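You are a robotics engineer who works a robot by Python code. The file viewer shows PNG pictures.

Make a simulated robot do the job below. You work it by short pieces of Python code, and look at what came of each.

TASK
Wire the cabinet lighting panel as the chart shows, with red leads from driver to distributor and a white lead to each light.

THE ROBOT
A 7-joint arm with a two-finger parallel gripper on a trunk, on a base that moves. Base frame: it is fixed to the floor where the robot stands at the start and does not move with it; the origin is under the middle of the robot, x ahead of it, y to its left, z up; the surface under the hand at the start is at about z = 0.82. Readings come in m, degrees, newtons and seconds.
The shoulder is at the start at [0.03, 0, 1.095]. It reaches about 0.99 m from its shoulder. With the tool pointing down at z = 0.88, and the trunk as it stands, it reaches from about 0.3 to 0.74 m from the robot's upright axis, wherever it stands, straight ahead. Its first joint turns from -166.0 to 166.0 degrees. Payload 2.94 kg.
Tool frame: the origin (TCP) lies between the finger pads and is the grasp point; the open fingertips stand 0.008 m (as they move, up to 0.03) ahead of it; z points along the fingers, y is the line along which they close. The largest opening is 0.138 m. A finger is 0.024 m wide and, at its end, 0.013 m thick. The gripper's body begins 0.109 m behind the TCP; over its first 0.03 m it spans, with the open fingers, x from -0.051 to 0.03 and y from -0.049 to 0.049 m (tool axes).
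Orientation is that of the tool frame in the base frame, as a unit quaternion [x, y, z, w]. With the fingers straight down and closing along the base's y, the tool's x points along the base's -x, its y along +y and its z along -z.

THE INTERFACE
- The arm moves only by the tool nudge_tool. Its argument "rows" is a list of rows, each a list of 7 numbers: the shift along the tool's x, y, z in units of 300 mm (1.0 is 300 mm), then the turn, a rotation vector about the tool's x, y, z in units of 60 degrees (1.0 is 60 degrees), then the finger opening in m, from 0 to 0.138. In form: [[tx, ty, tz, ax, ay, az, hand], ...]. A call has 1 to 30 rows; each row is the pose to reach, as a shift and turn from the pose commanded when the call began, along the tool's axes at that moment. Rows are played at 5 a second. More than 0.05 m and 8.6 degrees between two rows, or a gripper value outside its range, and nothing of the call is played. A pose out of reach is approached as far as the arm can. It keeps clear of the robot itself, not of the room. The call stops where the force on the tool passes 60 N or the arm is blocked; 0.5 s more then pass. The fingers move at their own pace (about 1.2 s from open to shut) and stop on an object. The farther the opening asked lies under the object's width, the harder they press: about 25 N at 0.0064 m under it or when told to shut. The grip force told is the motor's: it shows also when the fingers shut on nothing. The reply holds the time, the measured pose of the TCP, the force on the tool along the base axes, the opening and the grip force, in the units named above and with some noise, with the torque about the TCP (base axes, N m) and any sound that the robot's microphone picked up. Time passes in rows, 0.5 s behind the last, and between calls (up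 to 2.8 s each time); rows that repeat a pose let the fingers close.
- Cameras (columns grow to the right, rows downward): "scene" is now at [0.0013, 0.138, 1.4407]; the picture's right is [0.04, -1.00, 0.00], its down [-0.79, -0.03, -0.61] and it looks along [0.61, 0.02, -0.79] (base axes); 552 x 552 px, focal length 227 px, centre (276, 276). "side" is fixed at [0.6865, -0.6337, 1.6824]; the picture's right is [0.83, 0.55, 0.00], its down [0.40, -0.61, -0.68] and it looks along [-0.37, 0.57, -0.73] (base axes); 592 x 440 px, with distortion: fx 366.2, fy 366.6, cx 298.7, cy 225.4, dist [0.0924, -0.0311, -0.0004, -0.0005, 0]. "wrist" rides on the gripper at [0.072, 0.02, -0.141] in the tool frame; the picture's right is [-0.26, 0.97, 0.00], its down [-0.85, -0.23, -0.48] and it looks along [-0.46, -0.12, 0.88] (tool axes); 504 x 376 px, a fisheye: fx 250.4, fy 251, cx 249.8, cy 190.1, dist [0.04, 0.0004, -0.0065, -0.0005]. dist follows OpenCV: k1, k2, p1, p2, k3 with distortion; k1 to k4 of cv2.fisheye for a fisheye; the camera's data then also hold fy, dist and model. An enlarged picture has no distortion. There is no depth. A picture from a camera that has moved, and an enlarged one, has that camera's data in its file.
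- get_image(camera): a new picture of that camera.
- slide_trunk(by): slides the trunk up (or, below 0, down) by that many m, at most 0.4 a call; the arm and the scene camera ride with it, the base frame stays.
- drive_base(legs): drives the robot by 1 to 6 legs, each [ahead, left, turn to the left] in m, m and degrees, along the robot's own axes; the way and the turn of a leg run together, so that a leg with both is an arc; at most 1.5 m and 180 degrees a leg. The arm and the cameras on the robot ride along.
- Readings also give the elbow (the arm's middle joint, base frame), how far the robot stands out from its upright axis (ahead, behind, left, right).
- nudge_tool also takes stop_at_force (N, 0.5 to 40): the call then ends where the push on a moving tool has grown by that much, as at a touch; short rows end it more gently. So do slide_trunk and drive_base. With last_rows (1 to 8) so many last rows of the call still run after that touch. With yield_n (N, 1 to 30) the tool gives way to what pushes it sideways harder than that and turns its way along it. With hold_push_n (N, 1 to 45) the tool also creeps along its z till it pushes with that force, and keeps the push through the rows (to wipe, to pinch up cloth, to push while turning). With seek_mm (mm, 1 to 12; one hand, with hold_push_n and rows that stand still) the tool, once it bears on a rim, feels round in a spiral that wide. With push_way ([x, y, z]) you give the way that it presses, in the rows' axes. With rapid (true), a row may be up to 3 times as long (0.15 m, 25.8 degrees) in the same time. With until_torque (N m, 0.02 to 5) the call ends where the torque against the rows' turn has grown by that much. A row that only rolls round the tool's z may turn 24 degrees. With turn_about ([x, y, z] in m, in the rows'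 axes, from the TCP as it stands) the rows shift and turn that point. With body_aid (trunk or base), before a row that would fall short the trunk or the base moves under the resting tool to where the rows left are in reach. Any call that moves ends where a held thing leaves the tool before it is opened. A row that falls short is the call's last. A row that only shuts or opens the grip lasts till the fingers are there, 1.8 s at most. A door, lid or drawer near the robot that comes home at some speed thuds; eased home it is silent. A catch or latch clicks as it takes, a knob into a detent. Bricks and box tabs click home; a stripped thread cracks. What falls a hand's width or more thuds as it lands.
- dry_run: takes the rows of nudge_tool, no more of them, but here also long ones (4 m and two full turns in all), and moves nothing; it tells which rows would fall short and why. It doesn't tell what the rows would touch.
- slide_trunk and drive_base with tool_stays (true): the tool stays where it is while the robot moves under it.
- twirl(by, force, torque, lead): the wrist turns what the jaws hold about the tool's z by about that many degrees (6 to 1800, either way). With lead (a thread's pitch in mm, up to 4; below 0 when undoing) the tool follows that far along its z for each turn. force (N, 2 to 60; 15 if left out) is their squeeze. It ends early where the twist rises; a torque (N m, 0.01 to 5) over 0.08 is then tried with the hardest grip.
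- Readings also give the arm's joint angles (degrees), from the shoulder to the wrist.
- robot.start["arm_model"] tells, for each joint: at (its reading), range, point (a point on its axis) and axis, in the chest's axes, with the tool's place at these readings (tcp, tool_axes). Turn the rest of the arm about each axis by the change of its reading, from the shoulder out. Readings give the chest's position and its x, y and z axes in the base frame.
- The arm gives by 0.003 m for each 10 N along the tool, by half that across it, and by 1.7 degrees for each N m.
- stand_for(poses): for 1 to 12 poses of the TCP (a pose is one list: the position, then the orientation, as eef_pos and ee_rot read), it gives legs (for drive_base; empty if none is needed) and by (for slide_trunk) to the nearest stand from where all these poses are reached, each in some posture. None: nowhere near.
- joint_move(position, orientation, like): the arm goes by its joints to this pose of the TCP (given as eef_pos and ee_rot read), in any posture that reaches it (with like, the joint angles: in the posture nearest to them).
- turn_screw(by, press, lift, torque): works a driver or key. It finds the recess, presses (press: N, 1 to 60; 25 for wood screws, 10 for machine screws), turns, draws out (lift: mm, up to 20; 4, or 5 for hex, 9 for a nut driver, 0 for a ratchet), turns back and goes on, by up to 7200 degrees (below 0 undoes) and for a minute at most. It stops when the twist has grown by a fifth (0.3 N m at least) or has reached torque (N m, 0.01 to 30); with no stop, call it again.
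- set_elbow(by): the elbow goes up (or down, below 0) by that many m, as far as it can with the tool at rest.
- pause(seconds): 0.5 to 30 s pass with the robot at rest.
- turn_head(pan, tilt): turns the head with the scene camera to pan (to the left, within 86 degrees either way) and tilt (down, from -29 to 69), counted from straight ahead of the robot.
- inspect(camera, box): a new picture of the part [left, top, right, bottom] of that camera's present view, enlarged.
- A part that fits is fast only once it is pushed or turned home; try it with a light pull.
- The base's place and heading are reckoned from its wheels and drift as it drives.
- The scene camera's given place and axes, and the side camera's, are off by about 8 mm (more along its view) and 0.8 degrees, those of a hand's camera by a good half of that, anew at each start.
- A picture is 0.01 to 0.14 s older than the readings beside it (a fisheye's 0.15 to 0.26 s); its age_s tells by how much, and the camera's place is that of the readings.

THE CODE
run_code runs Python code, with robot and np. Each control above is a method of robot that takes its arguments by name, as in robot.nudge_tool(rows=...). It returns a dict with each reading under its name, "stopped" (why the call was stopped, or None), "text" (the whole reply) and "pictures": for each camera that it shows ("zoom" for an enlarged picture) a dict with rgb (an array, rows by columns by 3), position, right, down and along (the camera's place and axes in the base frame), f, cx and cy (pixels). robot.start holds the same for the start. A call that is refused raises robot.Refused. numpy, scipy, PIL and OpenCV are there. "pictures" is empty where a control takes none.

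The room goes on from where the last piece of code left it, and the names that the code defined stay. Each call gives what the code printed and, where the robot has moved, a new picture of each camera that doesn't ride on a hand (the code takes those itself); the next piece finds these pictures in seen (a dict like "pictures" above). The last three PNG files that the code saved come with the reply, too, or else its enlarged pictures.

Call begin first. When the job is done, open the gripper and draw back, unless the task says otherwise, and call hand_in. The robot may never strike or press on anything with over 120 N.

Request:
begin()

```text
The code runs in /workdir/runs/start0.
time_s: 0.0
eef_pos: [0.2387, -0.2489, 1.1064]
ee_rot: [-0.001, 1.0, 0.0, 0.001]
contact_force: [1.0, 0.7, -0.2]
ft_torque: [0.0, 0.0, 0.0]
finger_gap: 0.138
finger_force: 0.0
joint angles: [-48.7, -45.8, -62.2, 116.7, -39.4, 89.1, -3.6]
elbow: [-0.1138, -0.2049, 1.359]
trunk travel left (down, up): [-0.315, 0.139]
robot x, y, heading: [0.0019, -0.0018, -0.0]
stands out: [0.289, 0.283, 0.283, 0.342]
chest position: [0.0007, -0.0013, 1.0947]
chest axes: [[1.0, 0.0, 0.0], [0.0, 1.0, 0.0], [0.0, 0.0, 1.0]]
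head pan, tilt: [2.1, 52.2]
at 0 s; pictures: scene, side
```

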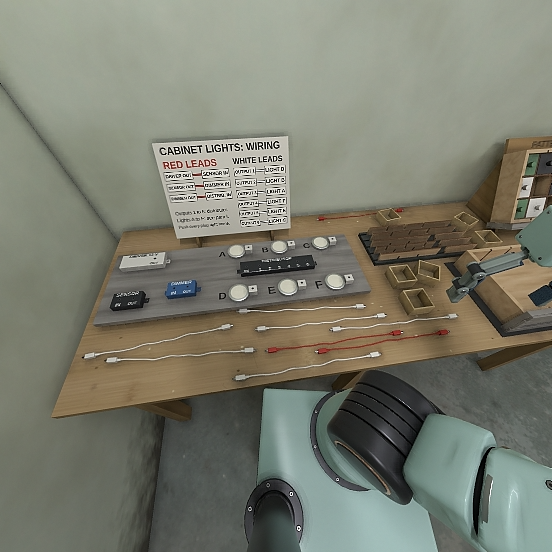

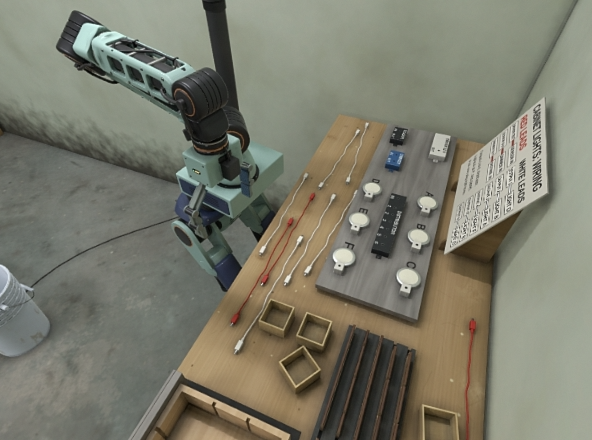

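```python
print(robot.start.keys())
print(robot.start['arm_model'])
r=robot.inspect(camera='scene',box=[145,125,305,245])
r=robot.inspect(camera='scene',box=[90,220,230,340])
r=robot.inspect(camera='scene',box=[215,220,375,340])
print(r['text'])
```

```text
dict_keys(['stopped', 'text', 'time_s', 'eef_pos', 'ee_rot', 'contact_force', 'ft_torque', 'finger_gap', 'finger_force', 'joint angles', 'elbow', 'trunk travel left (down, up)', 'robot x, y, heading', 'stands out', 'chest position', 'chest axes', 'head pan, tilt', 'pictures', 'arm_model'])
{'at': [-48.66, -45.84, -62.25, 116.7, -39.42, 89.15, -3.59], 'range': [[-164.0, 164.0], [-84.0, 118.0], [-147.0, 147.0], [2.0, 147.0], [-164.0, 164.0], [-115.0, 115.0], [-172.0, 172.0]], 'point': [[0.03, 0.0, -0.14], [0.03, 0.0, 0.0], [-0.0212, -0.0582, 0.0752], [-0.1105, -0.2056, 0.2622], [0.0003, -0.2343, 0.287], [0.2378, -0.2492, 0.2835], [0.2378, -0.2492, 0.2135]], 'axis': [[0.0, 0.0, -1.0], [-0.7509, 0.6605, 0.0], [-0.4738, -0.5386, 0.6967], [0.0576, 0.7705, 0.6348], [0.9979, -0.0625, -0.0146], [0.0625, 0.998, -0.0002], [0.0003, -0.0002, -1.0]], 'slides': [False, False, False, False, False, False, False], 'tcp': [0.2379, -0.2492, 0.0115], 'tool_axes': [[-1.0, 0.0, -0.0003], [0.0, 1.0, -0.0002], [0.0003, -0.0002, -1.0]]}
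3.45 times; it has an f, cx and cy of its own
at 0 s; pictures: 002_zoom.png, 003_zoom.png, 004_zoom.png
```

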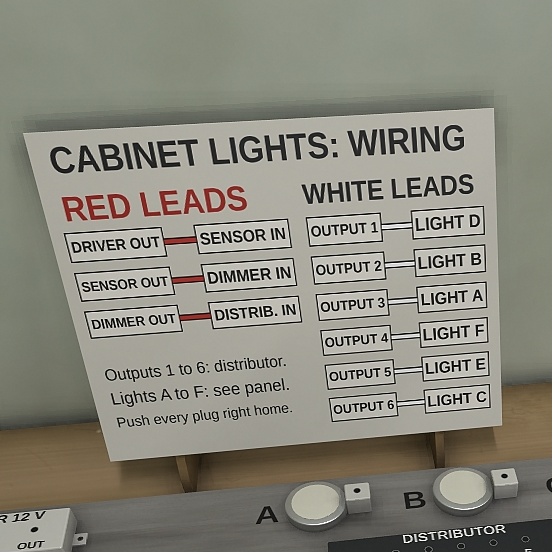

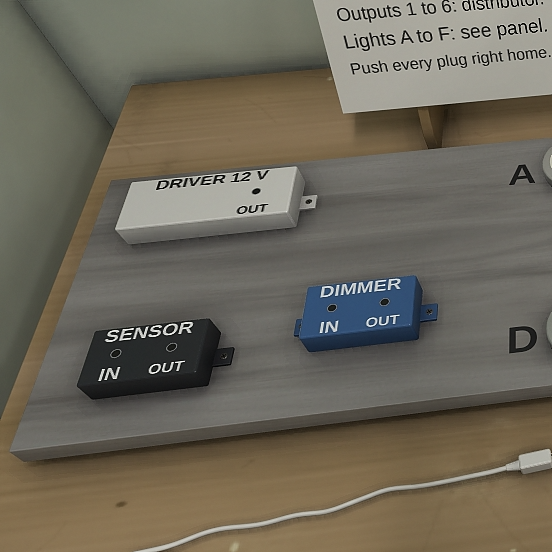

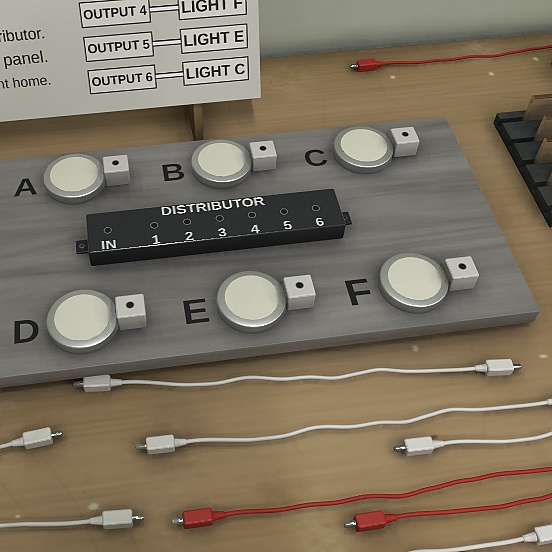

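```python
r=robot.inspect(camera='scene',box=[70,270,280,400])
r=robot.inspect(camera='scene',box=[225,270,475,400])
r=robot.inspect(camera='side',box=[200,100,480,380])
print(r['text'])
for k,v in robot.start['pictures'].items():
    print(k,{a:b for a,b in v.items() if a!='rgb'})
```

```text
1.61 times; it has an f, cx and cy of its own
scene {'position': array([1.3000e-03, 1.3800e-01, 1.4407e+00]), 'right': array([ 0.0359, -0.9994,  0.    ]), 'down': array([-0.7893, -0.0283, -0.6133]), 'along': array([ 0.6129,  0.022 , -0.7898]), 'f': 226.8, 'cx': 276.0, 'cy': 276.0, 'age_s': 0.029}
wrist {'position': array([ 0.1642, -0.2286,  1.247 ]), 'right': array([0.2632, 0.9648, 0.0019]), 'down': array([ 0.8477, -0.2322,  0.4768]), 'along': array([ 0.4604, -0.1239, -0.879 ]), 'f': 250.4, 'cx': 249.8, 'cy': 190.1, 'fy': 251.0, 'dist': array([ 0.04  ,  0.0004, -0.0065, -0.0005]), 'model': 'fisheye', 'age_s': 0.174}
side {'position': array([ 0.6865, -0.6337,  1.6824]), 'right': array([0.835 , 0.5502, 0.    ]), 'down': array([ 0.4041, -0.6133, -0.6787]), 'along': array([-0.3734,  0.5667, -0.7344]), 'f': 366.2, 'cx': 298.7, 'cy': 225.4, 'fy': 366.6, 'dist': array([ 0.0924, -0.0311, -0.0004, -0.0005,  0.    ]), 'model': 'radial', 'age_s': 0.036}
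at 0 s; pictures: 005_zoom.png, 006_zoom.png, 007_zoom.png
```

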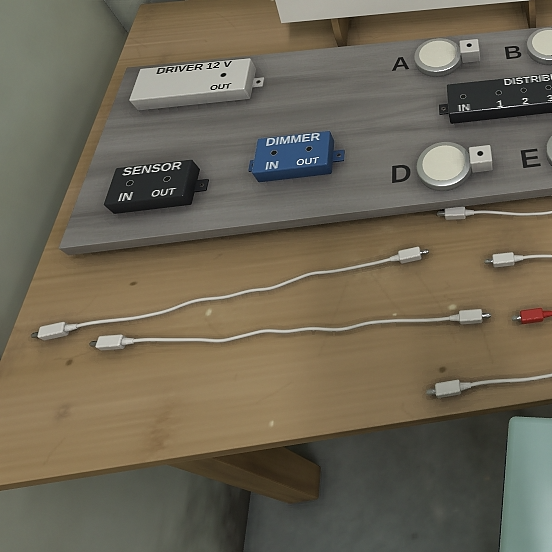

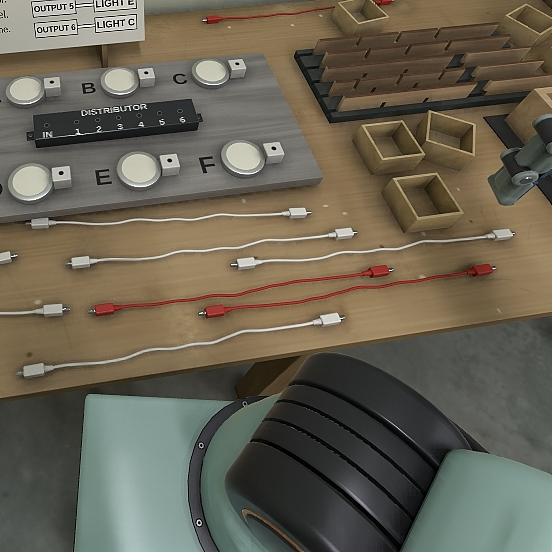

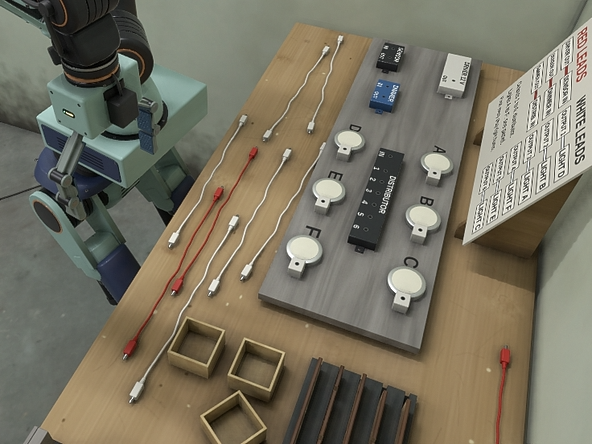

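```python
import cv2, time
from PIL import Image
from scipy.spatial.transform import Rotation as Rot, Slerp
np.set_printoptions(precision=4,suppress=True,linewidth=150)
def camR(p): return np.stack([p['right'],p['down'],p['along']],1)
def ray(p,u,v):
    fx=p['f']; fy=p.get('fy',fx); m=p.get('model')
    K=np.array([[fx,0,p['cx']],[0,fy,p['cy']],[0,0,1.]])
    pt=np.array([[[u,v]]],float)
    if m=='fisheye': x,y=cv2.fisheye.undistortPoints(pt,K,np.array(p['dist'],float))[0,0]
    elif m=='radial': x,y=cv2.undistortPoints(pt,K,np.array(p['dist'],float))[0,0]
    else: x,y=(u-p['cx'])/fx,(v-p['cy'])/fy
    d=camR(p)@np.array([x,y,1.]); return np.array(p['position']),d/np.linalg.norm(d)
def onz(p,u,v,z):
    o,d=ray(p,u,v); return o+d*(z-o[2])/d[2]
def proj(p,X):
    X=np.atleast_2d(X); c=(X-p['position'])@camR(p)
    fx=p['f']; fy=p.get('fy',fx); m=p.get('model')
    K=np.array([[fx,0,p['cx']],[0,fy,p['cy']],[0,0,1.]])
    if m=='fisheye': return cv2.fisheye.projectPoints(c[:,None,:].copy(),np.zeros(3),np.zeros(3),K,np.array(p['dist'],float))[0][:,0]
    if m=='radial': return cv2.projectPoints(c.copy(),np.zeros(3),np.zeros(3),K,np.array(p['dist'],float))[0][:,0]
    return np.stack([fx*c[:,0]/c[:,2]+p['cx'],fy*c[:,1]/c[:,2]+p['cy']],1)
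def tri(obs):
    A=np.zeros((3,3));b=np.zeros(3);rs=[]
    for p,u,v in obs:
        o,d=ray(p,u,v);M=np.eye(3)-np.outer(d,d);A+=M;b+=M@o;rs.append((o,M))
    X=np.linalg.solve(A,b)
    return X,[round(float(np.linalg.norm(M@(X-o))),4) for o,M in rs]
S=robot.start['pictures']['scene'];D=robot.start['pictures']['side']
print('F socket',tri([(S,349,277.5),(D,340,272)]))
print('C socket',tri([(S,333,240),(D,405,292)]))
print('panel corner',tri([(S,371,291),(D,316,286)]))
print('red plug',tri([(S,272,350),(D,311,198)]))
print('red plug',tri([(S,443,332),(D,234,319)]))
print('white plug',tri([(S,89,356),(D,366,126)]))
for n,uv in dict(w1a=(89,356),w1b=(226,327),w2a=(112,359),w2b=(248,351),w3a=(243,310),w3b=(361,306),w4a=(262,328),w4b=(380,316),w5a=(336,329),w5b=(452,317),w6a=(240,377),w6b=(374,355),r1a=(272,350),r1b=(396,333),r2a=(322,351),r2b=(443,332),r3a=(322,218),r3b=(400,209),tabFL=(52,417),tabFR=(500,347),tabBL=(123,231),chartTL=(152,143),chartBL=(177,239),chartBR=(291,228)).items():
    print(n,onz(S,*uv,0.826))
print('chartTL',tri([(S,152,143),(D,545,97)]),'TR',tri([(S,289,136),(D,549,193)]),'BR',tri([(S,291,228),(D,445,254)]))
r=robot.get_image(camera='wrist');Image.fromarray(r['pictures']['wrist']['rgb']).save('w.png')
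```

```text
F socket (array([ 0.4566, -0.0814,  0.8583]), [0.0011, 0.0011])
C socket (array([ 0.6272, -0.0482,  0.8631]), [0.0024, 0.0024])
panel corner (array([ 0.419 , -0.1477,  0.8417]), [0.0029, 0.0029])
red plug (array([0.2189, 0.1554, 0.8293]), [0.0019, 0.0019])
red plug (array([ 0.2919, -0.3349,  0.8241]), [0.0008, 0.0008])
white plug (array([0.183 , 0.6367, 0.8396]), [0.0006, 0.0006])
w1a [0.1876 0.6488 0.826 ]
w1b [0.2846 0.2943 0.826 ]
w2a [0.182 0.583 0.826]
w2b [0.2165 0.2222 0.826 ]
w3a [0.3424 0.2518 0.826 ]
w3b [ 0.3697 -0.1135  0.826 ]
w4a [0.2852 0.189  0.826 ]
w4b [ 0.3368 -0.1641  0.826 ]
w5a [ 0.2898 -0.026   0.826 ]
w5b [ 0.3412 -0.3798  0.826 ]
w6a [0.1492 0.2352 0.826 ]
w6b [ 0.2178 -0.1191  0.826 ]
r1a [0.2216 0.1569 0.826 ]
r1b [ 0.2836 -0.1967  0.826 ]
r2a [0.2237 0.0203 0.826 ]
r2b [ 0.2916 -0.3328  0.826 ]
r3a [ 0.7996 -0.0305  0.826 ]
r3b [ 0.8756 -0.3832  0.826 ]
tabFL [0.0468 0.6584 0.826 ]
tabFR [ 0.2525 -0.4718  0.826 ]
tabBL [0.687  0.7837 0.826 ]
chartTL [1.5106 0.974  0.826 ]
chartBL [0.6483 0.5505 0.826 ]
chartBR [0.7299 0.1025 0.826 ]
chartTL (array([0.7178, 0.5363, 1.1532]), [0.0045, 0.0045]) TR (array([0.7967, 0.1285, 1.15  ]), [0.0066, 0.0066]) BR (array([0.6703, 0.109 , 0.8819]), [0.0056, 0.0056])
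at 0 s; pictures: w.png
```

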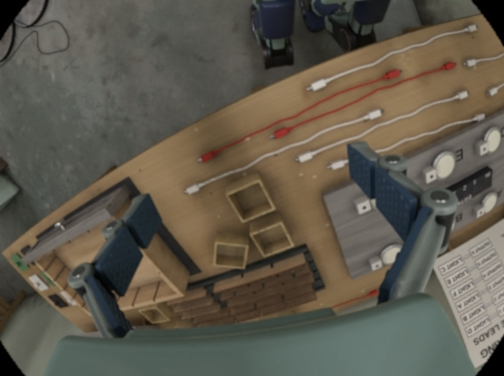

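```python
ST={'r':robot.start,'grip':0.138}
def upd(r): ST['r']=r; return r
def pose(r=None):
    r=r or ST['r']; return np.array(r['eef_pos'],float),Rot.from_quat(r['ee_rot']).as_matrix()
def brief(r=None,tag=''):
    r=r or ST['r']
    print(tag,'t',r['time_s'],'p',np.array(r['eef_pos']),'F',r['contact_force'],'gap',r['finger_gap'],'gf',r['finger_force'],'q',r['joint angles'],'STOP:' +str(r['stopped']) if r['stopped'] else '')
def mkrows(p0,R0,wps,step=0.035,astep=7.0):
    rows=[];pa,Ra=p0,R0
    for (p,R,g) in wps:
        ang=np.degrees(Rot.from_matrix(Ra.T@R).magnitude())
        n=max(1,int(np.ceil(max(np.linalg.norm(p-pa)/step,ang/astep))))
        rv=Rot.from_matrix(Ra.T@R).as_rotvec()
        for i in range(1,n+1):
            s=i/n; rows.append((pa+(p-pa)*s,Ra@Rot.from_rotvec(rv*s).as_matrix(),g))
        pa,Ra=p,R
    return rows
def rel(p0,R0,ab):
    return [[*map(float,R0.T@(p-p0)/0.3),*map(float,np.degrees(Rot.from_matrix(R0.T@R).as_rotvec())/60),float(g)] for p,R,g in ab]
def path(wps,step=0.035,astep=7.0,hold=0,**kw):
    wps=[(np.array(w[0],float),w[1],w[2] if len(w)>2 and w[2] is not None else ST['grip']) for w in wps]
    p0,R0=pose(); ab=mkrows(p0,R0,wps,step,astep); ab+= [ab[-1]]*hold
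    while ab:
        p0,R0=pose()
        k=0
        while k<min(30,len(ab)) and np.degrees(Rot.from_matrix(R0.T@ab[k][1]).magnitude())<150: k+=1
        r=upd(robot.nudge_tool(rows=rel(p0,R0,ab[:k]),**kw)); ST['grip']=ab[k-1][2]
        if r['stopped']: print('STOPPED',r['stopped']); return r
        if np.linalg.norm(pose()[0]-ab[k-1][0])>0.012 and 'hold_push_n' not in kw: print('SHORT',r['text']); return r
        ab=ab[k:]
    return r
def move(p,R=None,g=None,**kw):
    return path([(p,pose()[1] if R is None else R,g)],**kw)
def dry(wps):
    wps=[(np.array(w[0],float),w[1],ST['grip']) for w in wps]
    p0,R0=pose(); r=robot.dry_run(rows=rel(p0,R0,wps)); return r['text']
def grip(g,n=1):
    r=upd(robot.nudge_tool(rows=[[0,0,0,0,0,0,g]]*n)); ST['grip']=g; return r
def Rdown(yaw=0):
    return Rot.from_euler('z',yaw,degrees=True).as_matrix()@np.diag([-1.,1,-1])
def save(p,name): Image.fromarray(p['rgb'] if isinstance(p,dict) else p).save(name)
def wimg(name=None):
    r=robot.get_image(camera='wrist'); p=r['pictures']['wrist']
    if name: save(p,name)
    return p
def zoom(cam,box,name=None):
    r=robot.inspect(camera=cam,box=[int(round(b)) for b in box]); p=r['pictures']['zoom']
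    if name: save(p,name)
    return p
print(robot.get_image(camera='wrist').keys())
print(dry([([0.42,-0.1,1.05],Rdown(0))]))
r=move([0.42,-0.1,1.05],Rdown(0),0.138); brief(); print(r['text'])
p=wimg('w1.png')
```

```text
dict_keys(['stopped', 'text', 'taken', 'pictures'])
every row is in reach
 t 1.9 p [ 0.4191 -0.0998  1.0513] F [-0.8, -0.5, 0.5] gap 0.138 gf 0.1 q [-97.4, -31.0, -91.6, 110.2, -32.8, 72.2, 16.9] 
time_s: 1.9
eef_pos: [0.4191, -0.0998, 1.0513]
ee_rot: [0.0, 1.0, -0.001, -0.002]
contact_force: [-0.8, -0.5, 0.5]
ft_torque: [0.04, 0.0, 0.02]
finger_gap: 0.138
finger_force: 0.1
joint angles: [-97.4, -31.0, -91.6, 110.2, -32.8, 72.2, 16.9]
elbow: [0.0894, -0.1796, 1.4061]
joints allow a turn about the tool's z of: [180.0, -220.0]
trunk travel left (down, up): [-0.315, 0.139]
robot x, y, heading: [0.0019, -0.0018, -0.0]
stands out: [0.471, 0.283, 0.283, 0.283]
chest position: [0.0005, -0.0015, 1.0949]
chest axes: [[1.0, 0.0, 0.0002], [0.0, 1.0, 0.0003], [-0.0002, -0.0003, 1.0]]
head pan, tilt: [2.1, 52.2]
at 2 s; pictures: scene, side, w1.png
```

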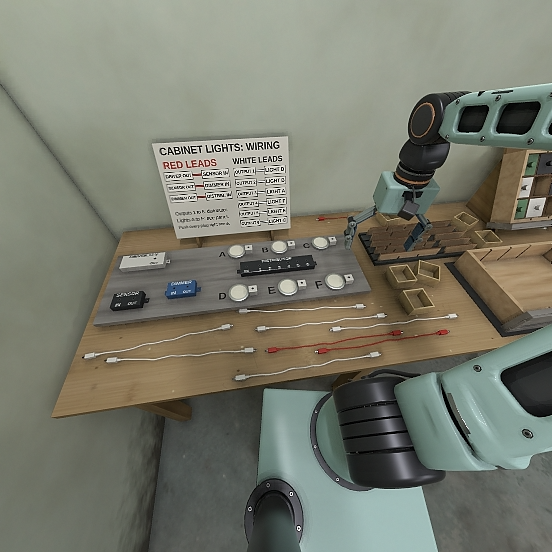

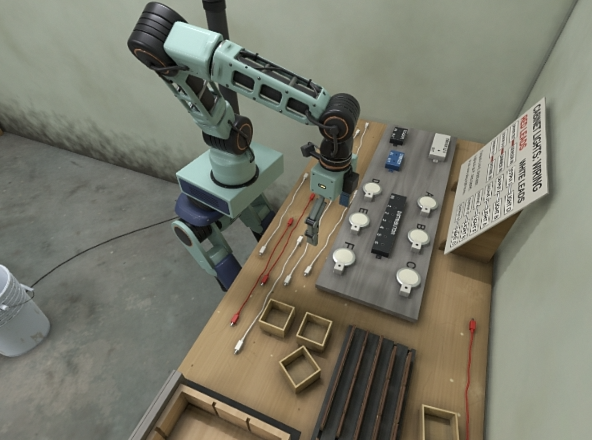

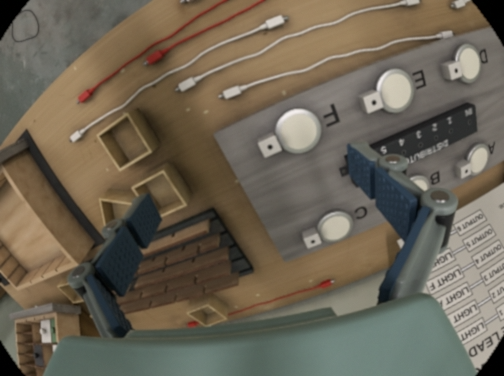

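```python
r=move([0.38,-0.09,0.92],Rdown(0),0.04,hold=4); brief()
p=wimg('w1.png')
uv=proj(p,[0.3697,-0.1135,0.826])[0];print(uv)
z1=zoom('wrist',[uv[0]-42,uv[1]-32,uv[0]+42,uv[1]+32],'z1.png')
print({a:b for a,b in z1.items() if a!='rgb'},z1['rgb'].shape)
uv=proj(seen['scene'],[0.38,-0.09,0.97])[0];print(uv)
z2=zoom('scene',[uv[0]-70,uv[1]-70,uv[0]+70,uv[1]+70],'z2.png')
```

```text
t 3.6 p [ 0.3781 -0.0915  0.9203] F [0.3, 1.0, -0.7] gap 0.0396 gf 0.1 q [-102.2, -34.3, -104.2, 127.9, -43.7, 51.6, 25.9] 
[223.9093 141.1239]
{'position': array([ 0.3051, -0.0712,  1.0609]), 'right': array([0.2647, 0.9643, 0.0069]), 'down': array([ 0.8459, -0.2356,  0.4784]), 'along': array([ 0.463 , -0.1208, -0.8781]), 'f': 1430.9, 'cx': 408.5, 'cy': 544.7, 'age_s': 0.153} (504, 504, 3)
[367.3082 274.5574]
at 4 s; pictures: scene, side, w1.png, z1.png, z2.png
```

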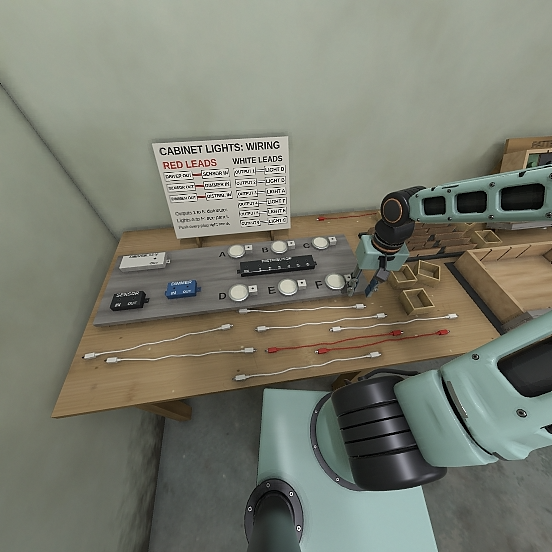

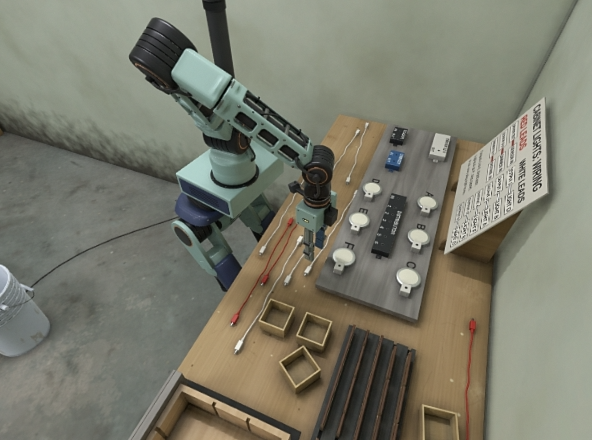

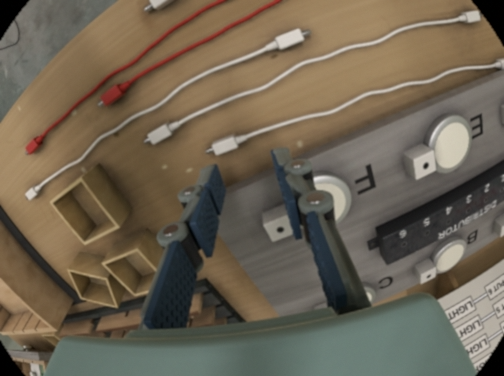

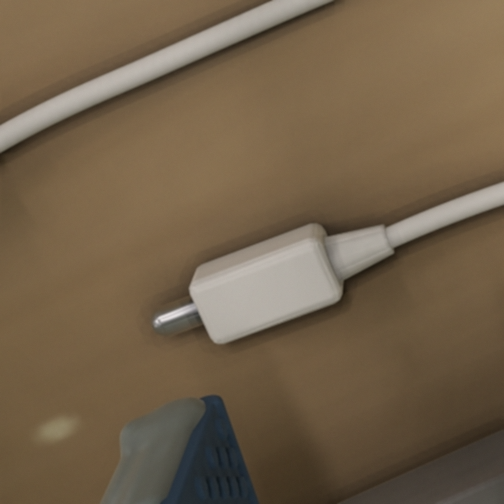

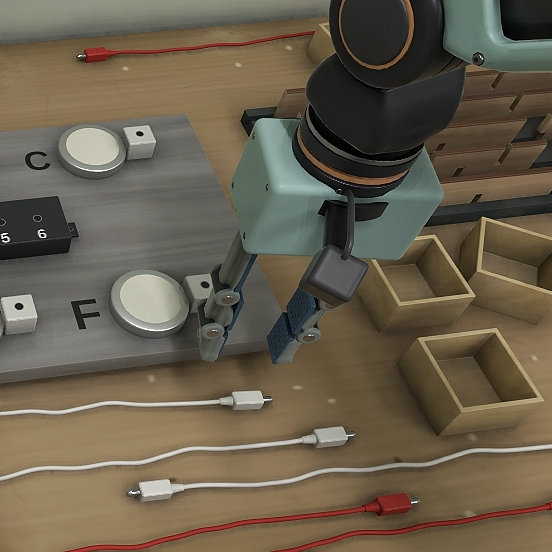

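```python
for i in range(5):
    p=wimg(); print(p['position'],p['along'],p['right'])
for i in range(5):
    r=upd(robot.pause(seconds=0.5)); print(r['eef_pos'],r['ee_rot'],r['contact_force'])
grip(0.012,3); brief()
p=wimg('w1.png')
z1=zoom('wrist',[190,120,320,280],'z1.png')
uv=proj(seen['side'],[0.38,-0.09,0.97])[0];print(uv)
z2=zoom('side',[uv[0]-60,uv[1]-50,uv[0]+60,uv[1]+50],'z2.png')
```

```text
[ 0.3051 -0.0712  1.0609] [ 0.463  -0.1208 -0.8781] [0.2647 0.9643 0.0069]
[ 0.3051 -0.0712  1.0609] [ 0.463  -0.1208 -0.8781] [0.2647 0.9643 0.0069]
[ 0.3051 -0.0712  1.0609] [ 0.463  -0.1208 -0.8781] [0.2647 0.9643 0.0069]
[ 0.3051 -0.0712  1.0609] [ 0.463  -0.1208 -0.8781] [0.2647 0.9643 0.0069]
[ 0.3051 -0.0712  1.0609] [ 0.463  -0.1208 -0.8781] [0.2647 0.9643 0.0069]
[0.3781, -0.0915, 0.9204] [0.001, 1.0, 0.002, 0.003] [0.5, 0.5, -0.2]
[0.3781, -0.0915, 0.9204] [0.001, 1.0, 0.002, 0.003] [0.5, 0.2, -0.3]
[0.3781, -0.0915, 0.9204] [0.001, 1.0, 0.002, 0.003] [0.4, -0.2, -0.2]
[0.3781, -0.0915, 0.9204] [0.001, 1.0, 0.002, 0.003] [0.7, -0.3, 0.2]
[0.3781, -0.0915, 0.9204] [0.001, 1.0, 0.002, 0.003] [0.3, 0.4, 0.1]
 t 7.1 p [ 0.3781 -0.0915  0.9204] F [-0.2, -0.3, 0.4] gap 0.0115 gf 0.1 q [-102.2, -34.3, -104.2, 127.9, -43.6, 51.7, 25.8] 
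[315.4364 235.5567]
at 7 s; pictures: scene, side, w1.png, z1.png, z2.png
```

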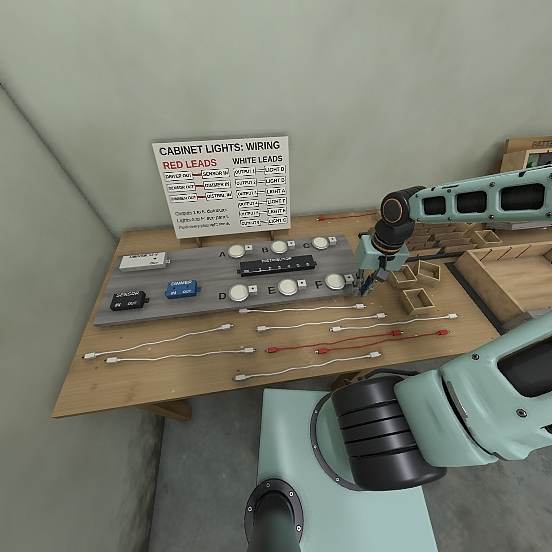

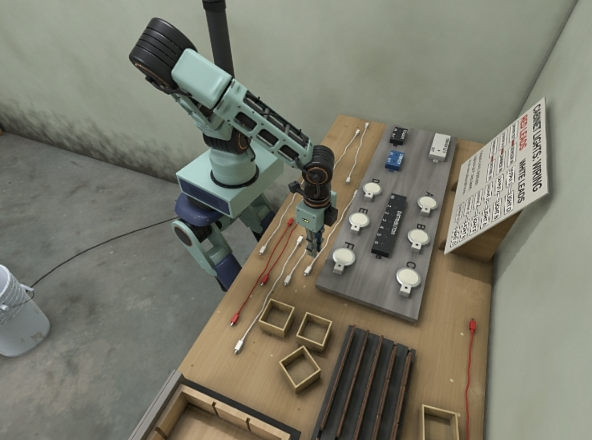

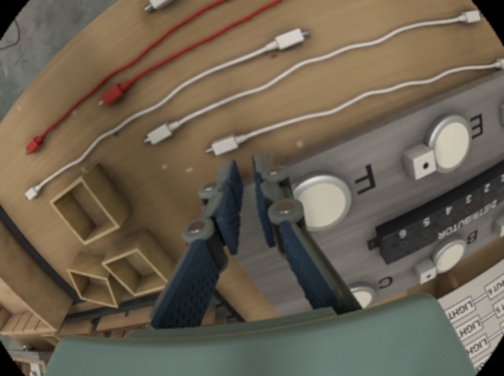

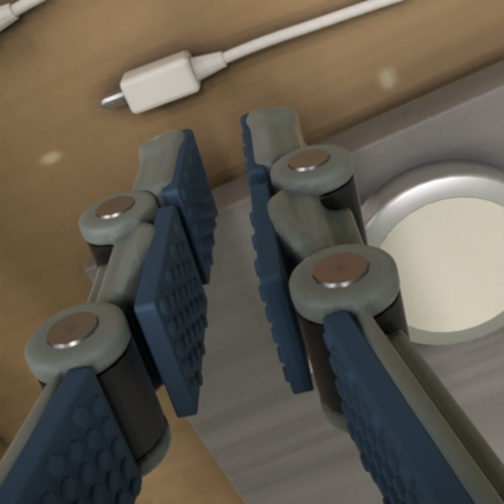

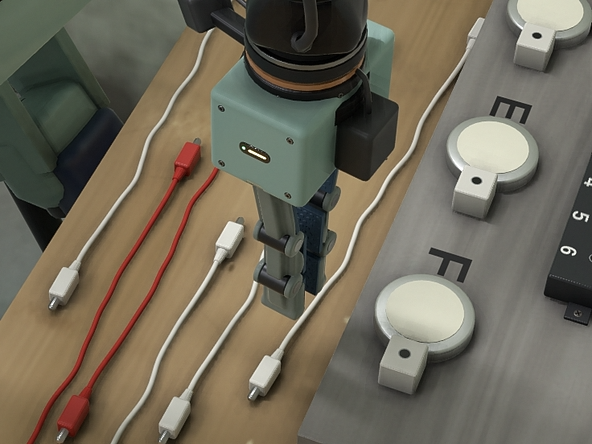

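```python
def Rt(az,tilt):
    a,t=np.radians(az),np.radians(tilt); h=np.array([np.cos(a),np.sin(a),0]);Z=np.array([0,0,1.])
    z=np.sin(t)*h-np.cos(t)*Z; x=np.cos(t)*h+np.sin(t)*Z
    return np.stack([x,np.cross(z,x),z],1)
def zoomat(cam,X,half=42,base=None,name=None):
    base=base or (wimg() if cam=='wrist' else robot.get_image(camera=cam)['pictures'][cam])
    uv=proj(base,X)[0]; H,W=base['rgb'].shape[:2]
    if not(0<uv[0]<W and 0<uv[1]<H): return None
    u=np.clip(uv[0],half,W-half);v=np.clip(uv[1],half*H/W,H-half*H/W)
    return zoom(cam,[u-half,v-half*H/W,u+half,v+half*H/W],name)
# first estimates from the scene picture (zoom 004: box 215,220..375,340 -> use direct px)
SOCK0={}
for n,uv in dict(A=(248.5,247.3),B=(291.2,243.2),C=(332.2,239.5),D=(252.7,288.3),E=(301.7,282.8),F=(349,277.3)).items():
    SOCK0[n]=onz(S,*uv,0.86); print(n,SOCK0[n])
def findhole(z,X,rad=0.0022,search=0.012,show=False):
    g=cv2.cvtColor(z['rgb'],cv2.COLOR_RGB2GRAY).astype(float)
    uv=proj(z,X)[0]; dist=(X-z['position'])@z['along']; s=z['f']/dist
    g=cv2.GaussianBlur(g,(0,0),1.0)
    best=None
    m=(g<75).astype(np.uint8); n,lab,stt,cen=cv2.connectedComponentsWithStats(m)
    for i in range(1,n):
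        a=stt[i,4]
        if not(0.12*np.pi*(rad*s)**2<a<2.5*np.pi*(rad*s)**2): continue
        d=np.linalg.norm(cen[i]-uv)
        if d>search*s: continue
        mk=(lab==i).astype(np.uint8); ring=cv2.dilate(mk,np.ones((13,13)))-cv2.dilate(mk,np.ones((9,9)))
        if np.percentile(g[ring>0],15)<120: continue
        if best is None or d<best[0]: best=(d,cen[i],a)
    return best
CAL=[]
def calview(names):
    b=wimg(); p,R=pose(); out=[]
    for n in names:
        z=zoomat('wrist',SOCK0[n],base=b)
        if z is None: continue
        h=findhole(z,SOCK0[n])
        if h is None: continue
        CAL.append((n,z,h[1],p,R)); out.append((n,round(h[0],1)))
    print(out)
grip(0.138,1)
move([0.44,-0.03,0.93],Rt(180,0),hold=2);brief();calview('ABCDEF'); wimg('w1.png')
move([0.50,0.10,0.93],Rt(190,15),hold=2);brief();calview('ABCDEF'); wimg('w2.png')
save(CAL[-1][1],'z1.png')
```

```text
A [0.5789 0.2577 0.86  ]
B [0.6055 0.1041 0.86  ]
C [ 0.6305 -0.0478  0.86  ]
D [0.4009 0.2249 0.86  ]
E [0.4276 0.0718 0.86  ]
F [ 0.4551 -0.0815  0.86  ]
 t 9.8 p [ 0.4412 -0.0275  0.9278] F [-0.2, 0.2, -0.3] gap 0.1375 gf 0.0 q [-121.2, -37.9, -110.0, 117.5, -43.7, 56.9, 34.4] 
[('B', np.float64(36.5)), ('C', np.float64(49.4)), ('F', np.float64(28.0))]
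 t 11.3 p [0.5015 0.1005 0.9297] F [0.7, 0.6, 0.2] gap 0.1375 gf 0.1 q [-153.8, -54.4, -117.3, 87.3, -41.6, 82.4, 32.4] 
[('B', np.float64(16.6)), ('C', np.float64(38.9)), ('E', np.float64(44.6))]
at 11 s; pictures: scene, side, w1.png, w2.png, z1.png
```

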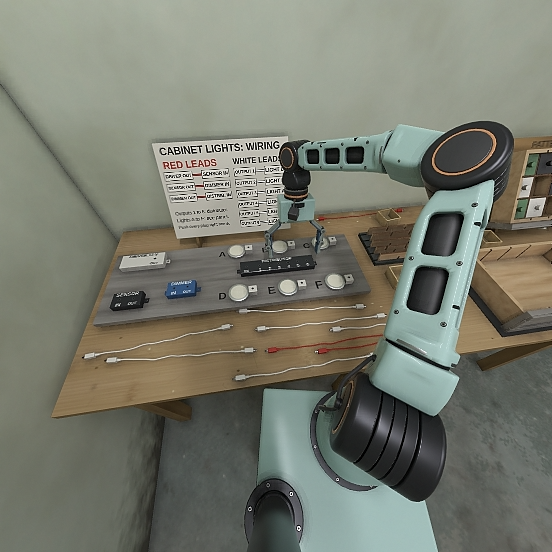

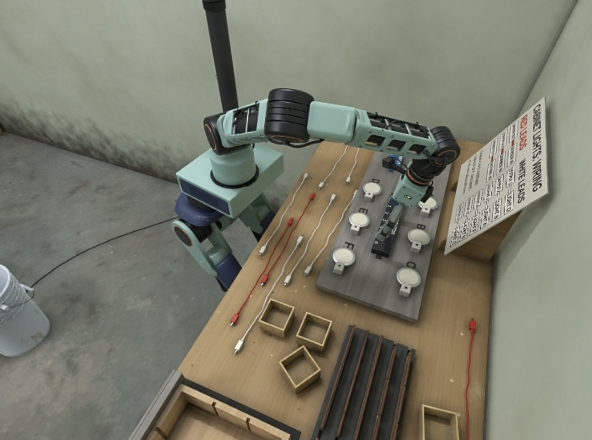

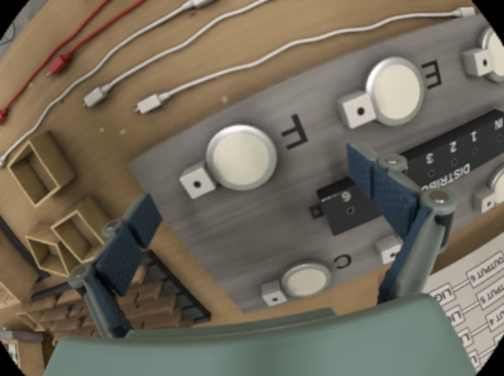

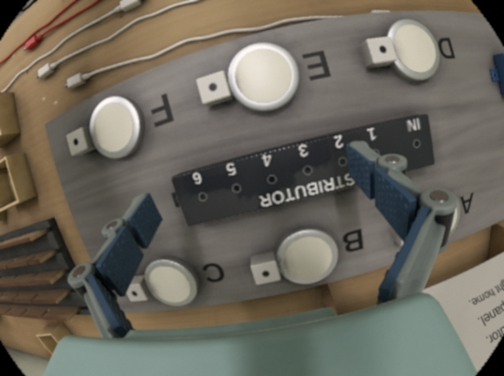

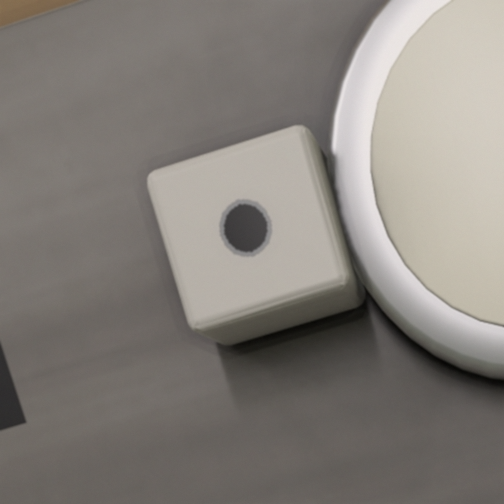

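```python
from scipy.optimize import least_squares
AM=robot.start['arm_model']; Q0=np.array(AM['at']);PT=np.array(AM['point']);AX=np.array(AM['axis']);AX/=np.linalg.norm(AX,axis=1)[:,None];RNG=np.array(AM['range'])
TCP0=np.array(AM['tcp']);RT0=np.array(AM['tool_axes']).T
def chest(r=None):
    r=r or ST['r']; return np.array(r['chest position']),np.array(r['chest axes']).T
def rodr(a,t):
    K=np.array([[0,-a[2],a[1]],[a[2],0,-a[0]],[-a[1],a[0],0]]);return np.eye(3)+np.sin(t)*K+(1-np.cos(t))*K@K
def fk(q,ch=None,full=False):
    c,C=ch or chest(); R=C.copy();t=c.copy();pts=[];axs=[]
    for i in range(7):
        pts.append(R@PT[i]+t);axs.append(R@AX[i])
        Ri=rodr(AX[i],np.radians(q[i]-Q0[i])); t=t+R@(PT[i]-Ri@PT[i]); R=R@Ri
    p=R@TCP0+t; Rr=R@RT0
    return (p,Rr,np.array(pts),np.array(axs)) if full else (p,Rr)
def ik(p,R,q,ch=None,qref=None,it=80):
    q=np.array(q,float); mid=RNG.mean(1); half=(RNG[:,1]-RNG[:,0])/2
    for k in range(it):
        pp,RR,pts,axs=fk(q,ch,True)
        e=np.r_[p-pp,0.3*Rot.from_matrix(R@RR.T).as_rotvec()]
        J=np.vstack([np.cross(axs,pp-pts).T,0.3*axs.T])
        Jp=J.T@np.linalg.inv(J@J.T+1e-4*np.eye(6))
        dq=Jp@e
        if k<it-10:
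            g=-(((q-mid)/half)**5)*0.3 if qref is None else np.radians(np.array(qref)-q)*0.2
            dq=dq+(np.eye(7)-Jp@J)@g
        dq*=min(1,0.3/np.abs(dq).max()) if np.abs(dq).max()>0 else 1
        q=np.clip(q+np.degrees(dq),RNG[:,0]+1,RNG[:,1]-1)
    pp,RR,pts,axs=fk(q,ch,True)
    err=np.linalg.norm(np.r_[p-pp,0.3*Rot.from_matrix(R@RR.T).as_rotvec()])
    return q,err,pts
def margin(q): return float(np.min(np.minimum(q-RNG[:,0],RNG[:,1]-q)))
print(fk(ST['r']['joint angles']),pose())
print(fk([0,0,0,0,0,0,0],full=True))
q,e,pts=ik(np.array([0.5,0.1,0.95]),Rt(190,0),[0,20,0,90,0,60,0]);print(q,e,pts)
for az,t,pp in [(100,45,[0.285,0.19,0.84]),(280,45,[0.37,-0.11,0.84]),(100,-45,[0.52,0.1,0.89]),(280,-45,[0.52,0.1,0.89]),(10,-45,[0.52,0.1,0.89]),(190,-45,[0.52,0.1,0.89])]:
    for s in ([0,20,0,90,0,60,0],[0,20,0,90,0,60,150],[0,20,0,90,0,60,-150]):
        q,e,pts=ik(np.array(pp),Rt(az,t),s);print(az,t,q.round(),round(e,4),round(margin(q)),'elbow',pts[3])
```

```text
(array([0.5018, 0.0991, 0.9287]), array([[-0.9495, -0.1788, -0.2579],
       [-0.1734,  0.9839, -0.044 ],
       [ 0.2616,  0.0029, -0.9652]])) (array([0.5015, 0.1005, 0.9297]), array([[-0.9501, -0.1765, -0.257 ],
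       [-0.1712,  0.9843, -0.0428],
       [ 0.2606,  0.0033, -0.9654]]))
(array([ 0.031 , -0.0012,  2.0769]), array([[ 1.    , -0.0002,  0.0002],
       [ 0.0002,  1.    ,  0.0001],
       [-0.0002, -0.0001,  1.    ]]), array([[ 0.0308, -0.0013,  0.9549],
       [ 0.0308, -0.0013,  1.0949],
       [ 0.0308, -0.0013,  1.2029],
       [ 0.0651, -0.0013,  1.4549],
       [ 0.0309, -0.0013,  1.5669],
       [ 0.031 , -0.0013,  1.8049],
       [ 0.031 , -0.0013,  1.8749]]), array([[-0.0002,  0.    , -1.    ],
       [-0.0001,  1.    ,  0.    ],
       [ 0.0003,  0.    ,  1.    ],
       [-0.0001,  1.    , -0.    ],
       [ 0.0003,  0.0001,  1.    ],
       [-0.0001,  1.    , -0.0001],
       [ 0.0002,  0.0001,  1.    ]]))
[ -8.7995  24.7167   4.2243 102.7775  -2.2256  52.5741   3.9963] 2.0346946553157124e-16 [[ 0.0308 -0.0013  0.9549]
 [ 0.0308 -0.0013  1.0949]
 [ 0.0754  0.0056  1.193 ]
 [ 0.2098  0.029   1.4076]
 [ 0.3166  0.0542  1.3667]
 [ 0.5     0.0999  1.222 ]
 [ 0.5     0.1     1.152 ]]
100 45 [ 14.  34.  15. 142.  71.  38.  10.] 0.0 5 elbow [ 0.2549 -0.0469  1.375 ]
100 45 [ 26.  37.  27. 142.  64.  31.  15.] 0.0 5 elbow [ 0.2532 -0.0901  1.3658]
100 45 [ 13.  34.  14. 142.  71.  39.  10.] 0.0 5 elbow [ 0.255  -0.0444  1.3753]
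280 45 [-25.  35. -11. 137. -73.  41. -14.] 0.0 10 elbow [0.2447 0.0905 1.3716]
280 45 [-24.  35.  -9. 137. -74.  41. -14.] 0.0 10 elbow [0.2459 0.0863 1.372 ]
280 45 [-40.  38. -27. 137. -65.  32. -20.] 0.0 10 elbow [0.2288 0.1425 1.3611]
100 -45 [-68.  61. -55.  92.   4.  58. 104.] 0.0 55 elbow [0.1779 0.29   1.2507]
100 -45 [-66.  59. -51.  92.  -1.  58. 108.] 0.0 55 elbow [0.1848 0.2797 1.2625]
100 -45 [   7.   67.   64.   92.  -85.  106. -171.] 0.1721 1 elbow [ 0.3703 -0.0132  1.2187]
280 -45 [  47.   62.   57.   95.   -5.   55. -101.] 0.0 52 elbow [ 0.2733 -0.2203  1.2498]
280 -45 [-31.  66. -63.  95.  85. 104. 171.] 0.1791 1 elbow [0.3341 0.1436 1.2282]
280 -45 [  45.   59.   53.   95.    0.   54. -105.] 0.0 52 elbow [ 0.2759 -0.207   1.2633]
10 -45 [-23.  76. -40.  39.  31. 114. 168.] 0.0276 1 elbow [0.3661 0.1198 1.1556]
10 -45 [-23.  76. -40.  39.  31. 114. 168.] 0.0276 1 elbow [0.3661 0.1198 1.1556]
10 -45 [   1.   76.   41.   39.  -30.  114. -165.] 0.0253 1 elbow [0.387  0.0139 1.155 ]
190 -45 [-16.  24.  -4. 140.   2. -29.   2.] 0.0 7 elbow [0.2028 0.0467 1.4093]
190 -45 [  52.   66.   77.  140. -135.   60.   99.] 0.0 7 elbow [ 0.2609 -0.2423  1.2353]
190 -45 [-78.  68. -78. 140. 135.  58. -94.] 0.0 7 elbow [0.1331 0.3204 1.2244]
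at 11 s; pictures: none, as the robot has not moved
```

```python
move([0.36,0.0,1.12],Rt(180,0));brief()
def quat(R): return [float(x) for x in Rot.from_matrix(R).as_quat()]
def jmove(p,R,like):
    r=upd(robot.joint_move(position=[float(x) for x in p],orientation=quat(R),like=[float(x) for x in like])); return r
q,e,pts=ik(np.array([0.36,0.0,1.12]),Rt(180,0),[0,20,0,90,0,60,0]);print(q)
try:
    r=jmove([0.36,0,1.12],Rt(180,0),q);print(r['text'])
except robot.Refused as ex: print('refused',ex)
```

```text
t 13.3 p [ 0.3593 -0.0008  1.12  ] F [0.7, 0.6, 0.2] gap 0.1375 gf 0.1 q [-84.6, -29.3, -62.3, 114.6, -26.3, 80.4, 30.0] 
[ -0.1196  -8.112    0.0602 114.1391   0.0184  73.9551   0.1779]
refused it found no way there; nothing moved
at 13 s; pictures: scene, side
```

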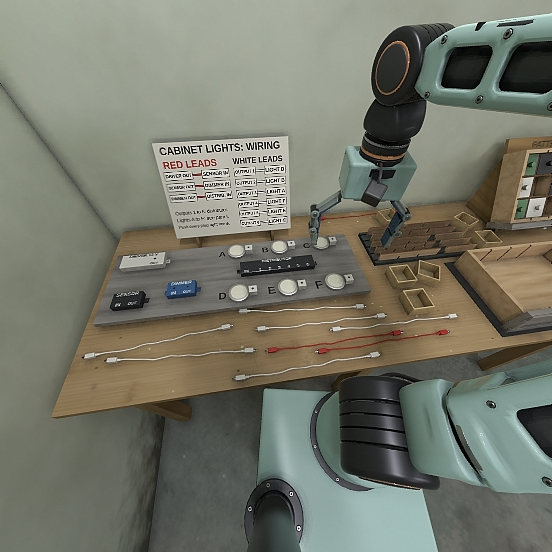

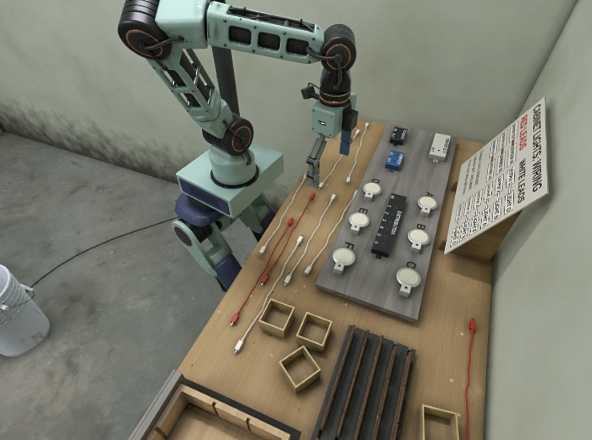

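```python
for p,like in [([0.42,-0.15,1.1],[50,20,30,100,-10,65,20]),([0.42,-0.2,1.1],[25,10,0,100,0,70,25]),([0.45,-0.1,1.1],[80,30,70,100,-25,75,30])]:
    q,e,pts=ik(np.array(p),Rt(180,0),like,qref=like);print(q,e,pts[3])
    try:
        r=jmove(p,Rt(180,0),q);print(r['text']);break
    except robot.Refused as ex: print('refused',ex)
```

```text
[ 52.7932   7.482   34.9173 101.9201  -4.4839  71.9701 -16.7114] 1.7831360535588163e-16 [ 0.0919 -0.0488  1.4479]
time_s: 18.6
eef_pos: [0.4199, -0.1498, 1.099]
ee_rot: [-0.002, 1.0, 0.001, 0.0]
contact_force: [-0.6, 0.7, -0.1]
ft_torque: [-0.01, 0.0, 0.0]
finger_gap: 0.1375
finger_force: 0.0
joint angles: [51.0, 7.6, 32.8, 101.7, -4.2, 71.9, -17.3]
elbow: [0.0907, -0.0465, 1.4486]
trunk travel left (down, up): [-0.315, 0.139]
robot x, y, heading: [0.0019, -0.0018, -0.0]
stands out: [0.471, 0.283, 0.283, 0.283]
chest position: [0.0007, -0.0013, 1.0948]
chest axes: [[1.0, 0.0, 0.0], [0.0, 1.0, 0.0], [0.0, 0.0, 1.0]]
head pan, tilt: [2.1, 52.2]
at 19 s; pictures: scene, side
```

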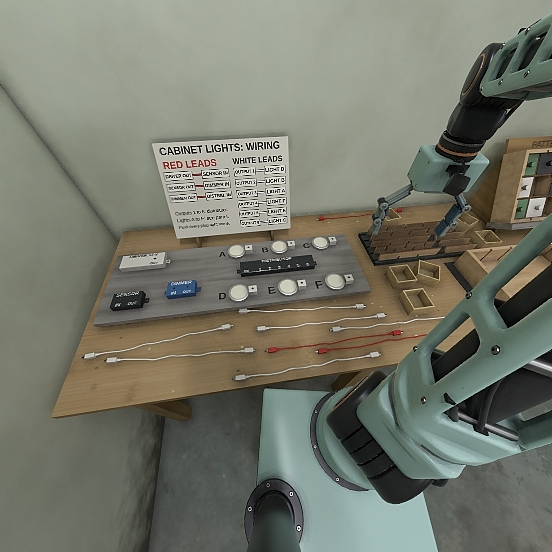

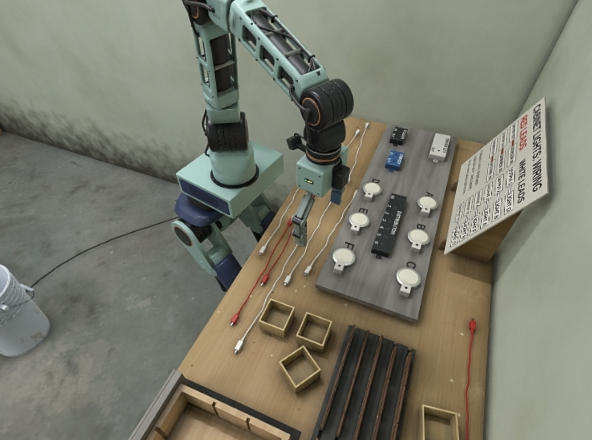

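```python
r=upd(robot.slide_trunk(by=0.10)); brief(); print(r['chest position'])
def goto(p,R=None,g=None,tol=0.0006,n=2,**kw):
    p=np.array(p,float); R=pose()[1] if R is None else R
    r=move(p,R,g,hold=1,**kw)
    for i in range(n):
        if r['stopped']: break
        pp,RR=pose()
        if np.linalg.norm(pp-p)<tol and Rot.from_matrix(RR.T@R).magnitude()<0.006: break
        if np.linalg.norm(pp-p)>0.012: break
        r=move(p,R,g,hold=1,**kw)
    return r
def findhole(z,X,rad=0.0029,search=0.012):
    g=cv2.cvtColor(z['rgb'],cv2.COLOR_RGB2GRAY).astype(float)
    uv=proj(z,X)[0]; dist=(X-z['position'])@z['along']; s=z['f']/dist
    g=cv2.GaussianBlur(g,(0,0),1.0); best=None
    m=(g<100).astype(np.uint8); n,lab,stt,cen=cv2.connectedComponentsWithStats(m)
    for i in range(1,n):
        a=stt[i,4]
        if not(0.08*np.pi*(rad*s)**2<a<2.5*np.pi*(rad*s)**2): continue
        d=np.linalg.norm(cen[i]-uv)
        if d>search*s: continue
        mk=(lab==i).astype(np.uint8); k=int(0.0018*s)*2+1;k2=int(0.0012*s)*2+1
        E=lambda k:cv2.getStructuringElement(cv2.MORPH_ELLIPSE,(k,k))
        big=cv2.dilate(mk,E(k)); ring=big-cv2.dilate(mk,E(k2))
        if ring.sum()==0 or np.percentile(g[ring>0],15)<125: continue
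        w=np.median(g[ring>0]); m2=((g<w-14)&(big>0)).astype(np.uint8)
        cs,_=cv2.findContours(m2,cv2.RETR_EXTERNAL,cv2.CHAIN_APPROX_NONE); c=max(cs,key=cv2.contourArea)
        if len(c)<8: continue
        el=cv2.fitEllipse(c)
        if best is None or d<best[0]: best=(d,np.array(el[0]),np.array(el[1])/s*1000)
    return best
CAL=[]
def calview(names):
    b=wimg(); p,R=pose(); out=[]
    for n in names:
        z=zoomat('wrist',SOCK0[n],base=b)
        if z is None: continue
        h=findhole(z,SOCK0[n])
        if h is None: continue
        CAL.append((n,z,h[1],p,R)); out.append((n,int(h[0]),h[2].round(1)))
    print(out)
for p,az,t in [([0.46,-0.07,0.94],180,0),([0.46,0.04,0.93],190,20),([0.52,0.05,0.93],130,10),([0.47,0.10,0.94],100,25),([0.45,0.06,0.94],100,-25),([0.47,-0.05,0.94],100,-40),([0.5,0.0,0.95],190,-20)]:
    goto(p,Rt(az,t));brief();calview('ABCDEF')
wimg('w1.png')
```

```text
t 20.3 p [ 0.4202 -0.1498  1.2002] F [0.6, -1.1, -0.5] gap 0.1375 gf 0.1 q [50.8, 7.5, 32.7, 101.8, -4.2, 71.9, -17.3] 
[0.0005, 0.0004, 1.1945]
 t 23.6 p [ 0.4587 -0.0698  0.9399] F [-0.1, 0.3, -0.8] gap 0.1375 gf 0.1 q [30.5, 33.3, 25.3, 116.0, -23.2, 35.4, 10.2] 
[('C', 48, array([5.9, 8.3])), ('E', 41, array([ 7.8, 10.6])), ('F', 11, array([8.1, 8.5]))]
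 t 26.2 p [0.4607 0.04   0.9297] F [0.4, 0.1, 0.1] gap 0.1375 gf 0.1 q [13.6, 47.6, 27.6, 96.0, -23.1, 63.2, 14.3] 
[('F', 33, array([7.7, 8.7]))]
 t 29.8 p [0.52   0.0506 0.9299] F [-0.4, 0.1, -0.1] gap 0.1375 gf 0.0 q [11.7, 43.1, 18.1, 97.7, -6.4, 46.7, 57.0] 
[]
 t 32.6 p [0.4697 0.0992 0.9398] F [-0.5, 1.2, 0.0] gap 0.1375 gf 0.0 q [20.9, 39.4, 23.9, 110.5, 15.4, 38.8, 66.0] 
[('A', 40, array([8.3, 9.3])), ('E', 59, array([8. , 8.3]))]
 t 35.8 p [0.4509 0.0597 0.94  ] F [0.0, 0.1, 0.0] gap 0.1375 gf 0.2 q [-35.1, 35.2, -14.2, 115.7, -26.7, 38.6, 125.4] 
[('B', 23, array([ 5.9, 11.8])), ('E', 74, array([7.2, 8.6]))]
 t 38.0 p [ 0.47   -0.0496  0.9397] F [0.3, 0.7, 0.5] gap 0.1375 gf 0.0 q [-39.6, 42.7, -27.3, 117.1, -38.9, 36.0, 132.1] 
[('C', 51, array([ 4.2, 11.1]))]
 t 42.3 p [0.4989 0.0004 0.95  ] F [0.1, -0.7, 0.3] gap 0.1375 gf 0.1 q [-28.2, 30.9, -35.0, 127.0, -106.2, -21.1, 101.2] 
[('B', 39, array([5.2, 8.8])), ('C', 43, array([5. , 8.4])), ('E', 42, array([ 7.9, 11.3])), ('F', 26, array([ 7.4, 10.4]))]
at 42 s; pictures: scene, side, w1.png
```

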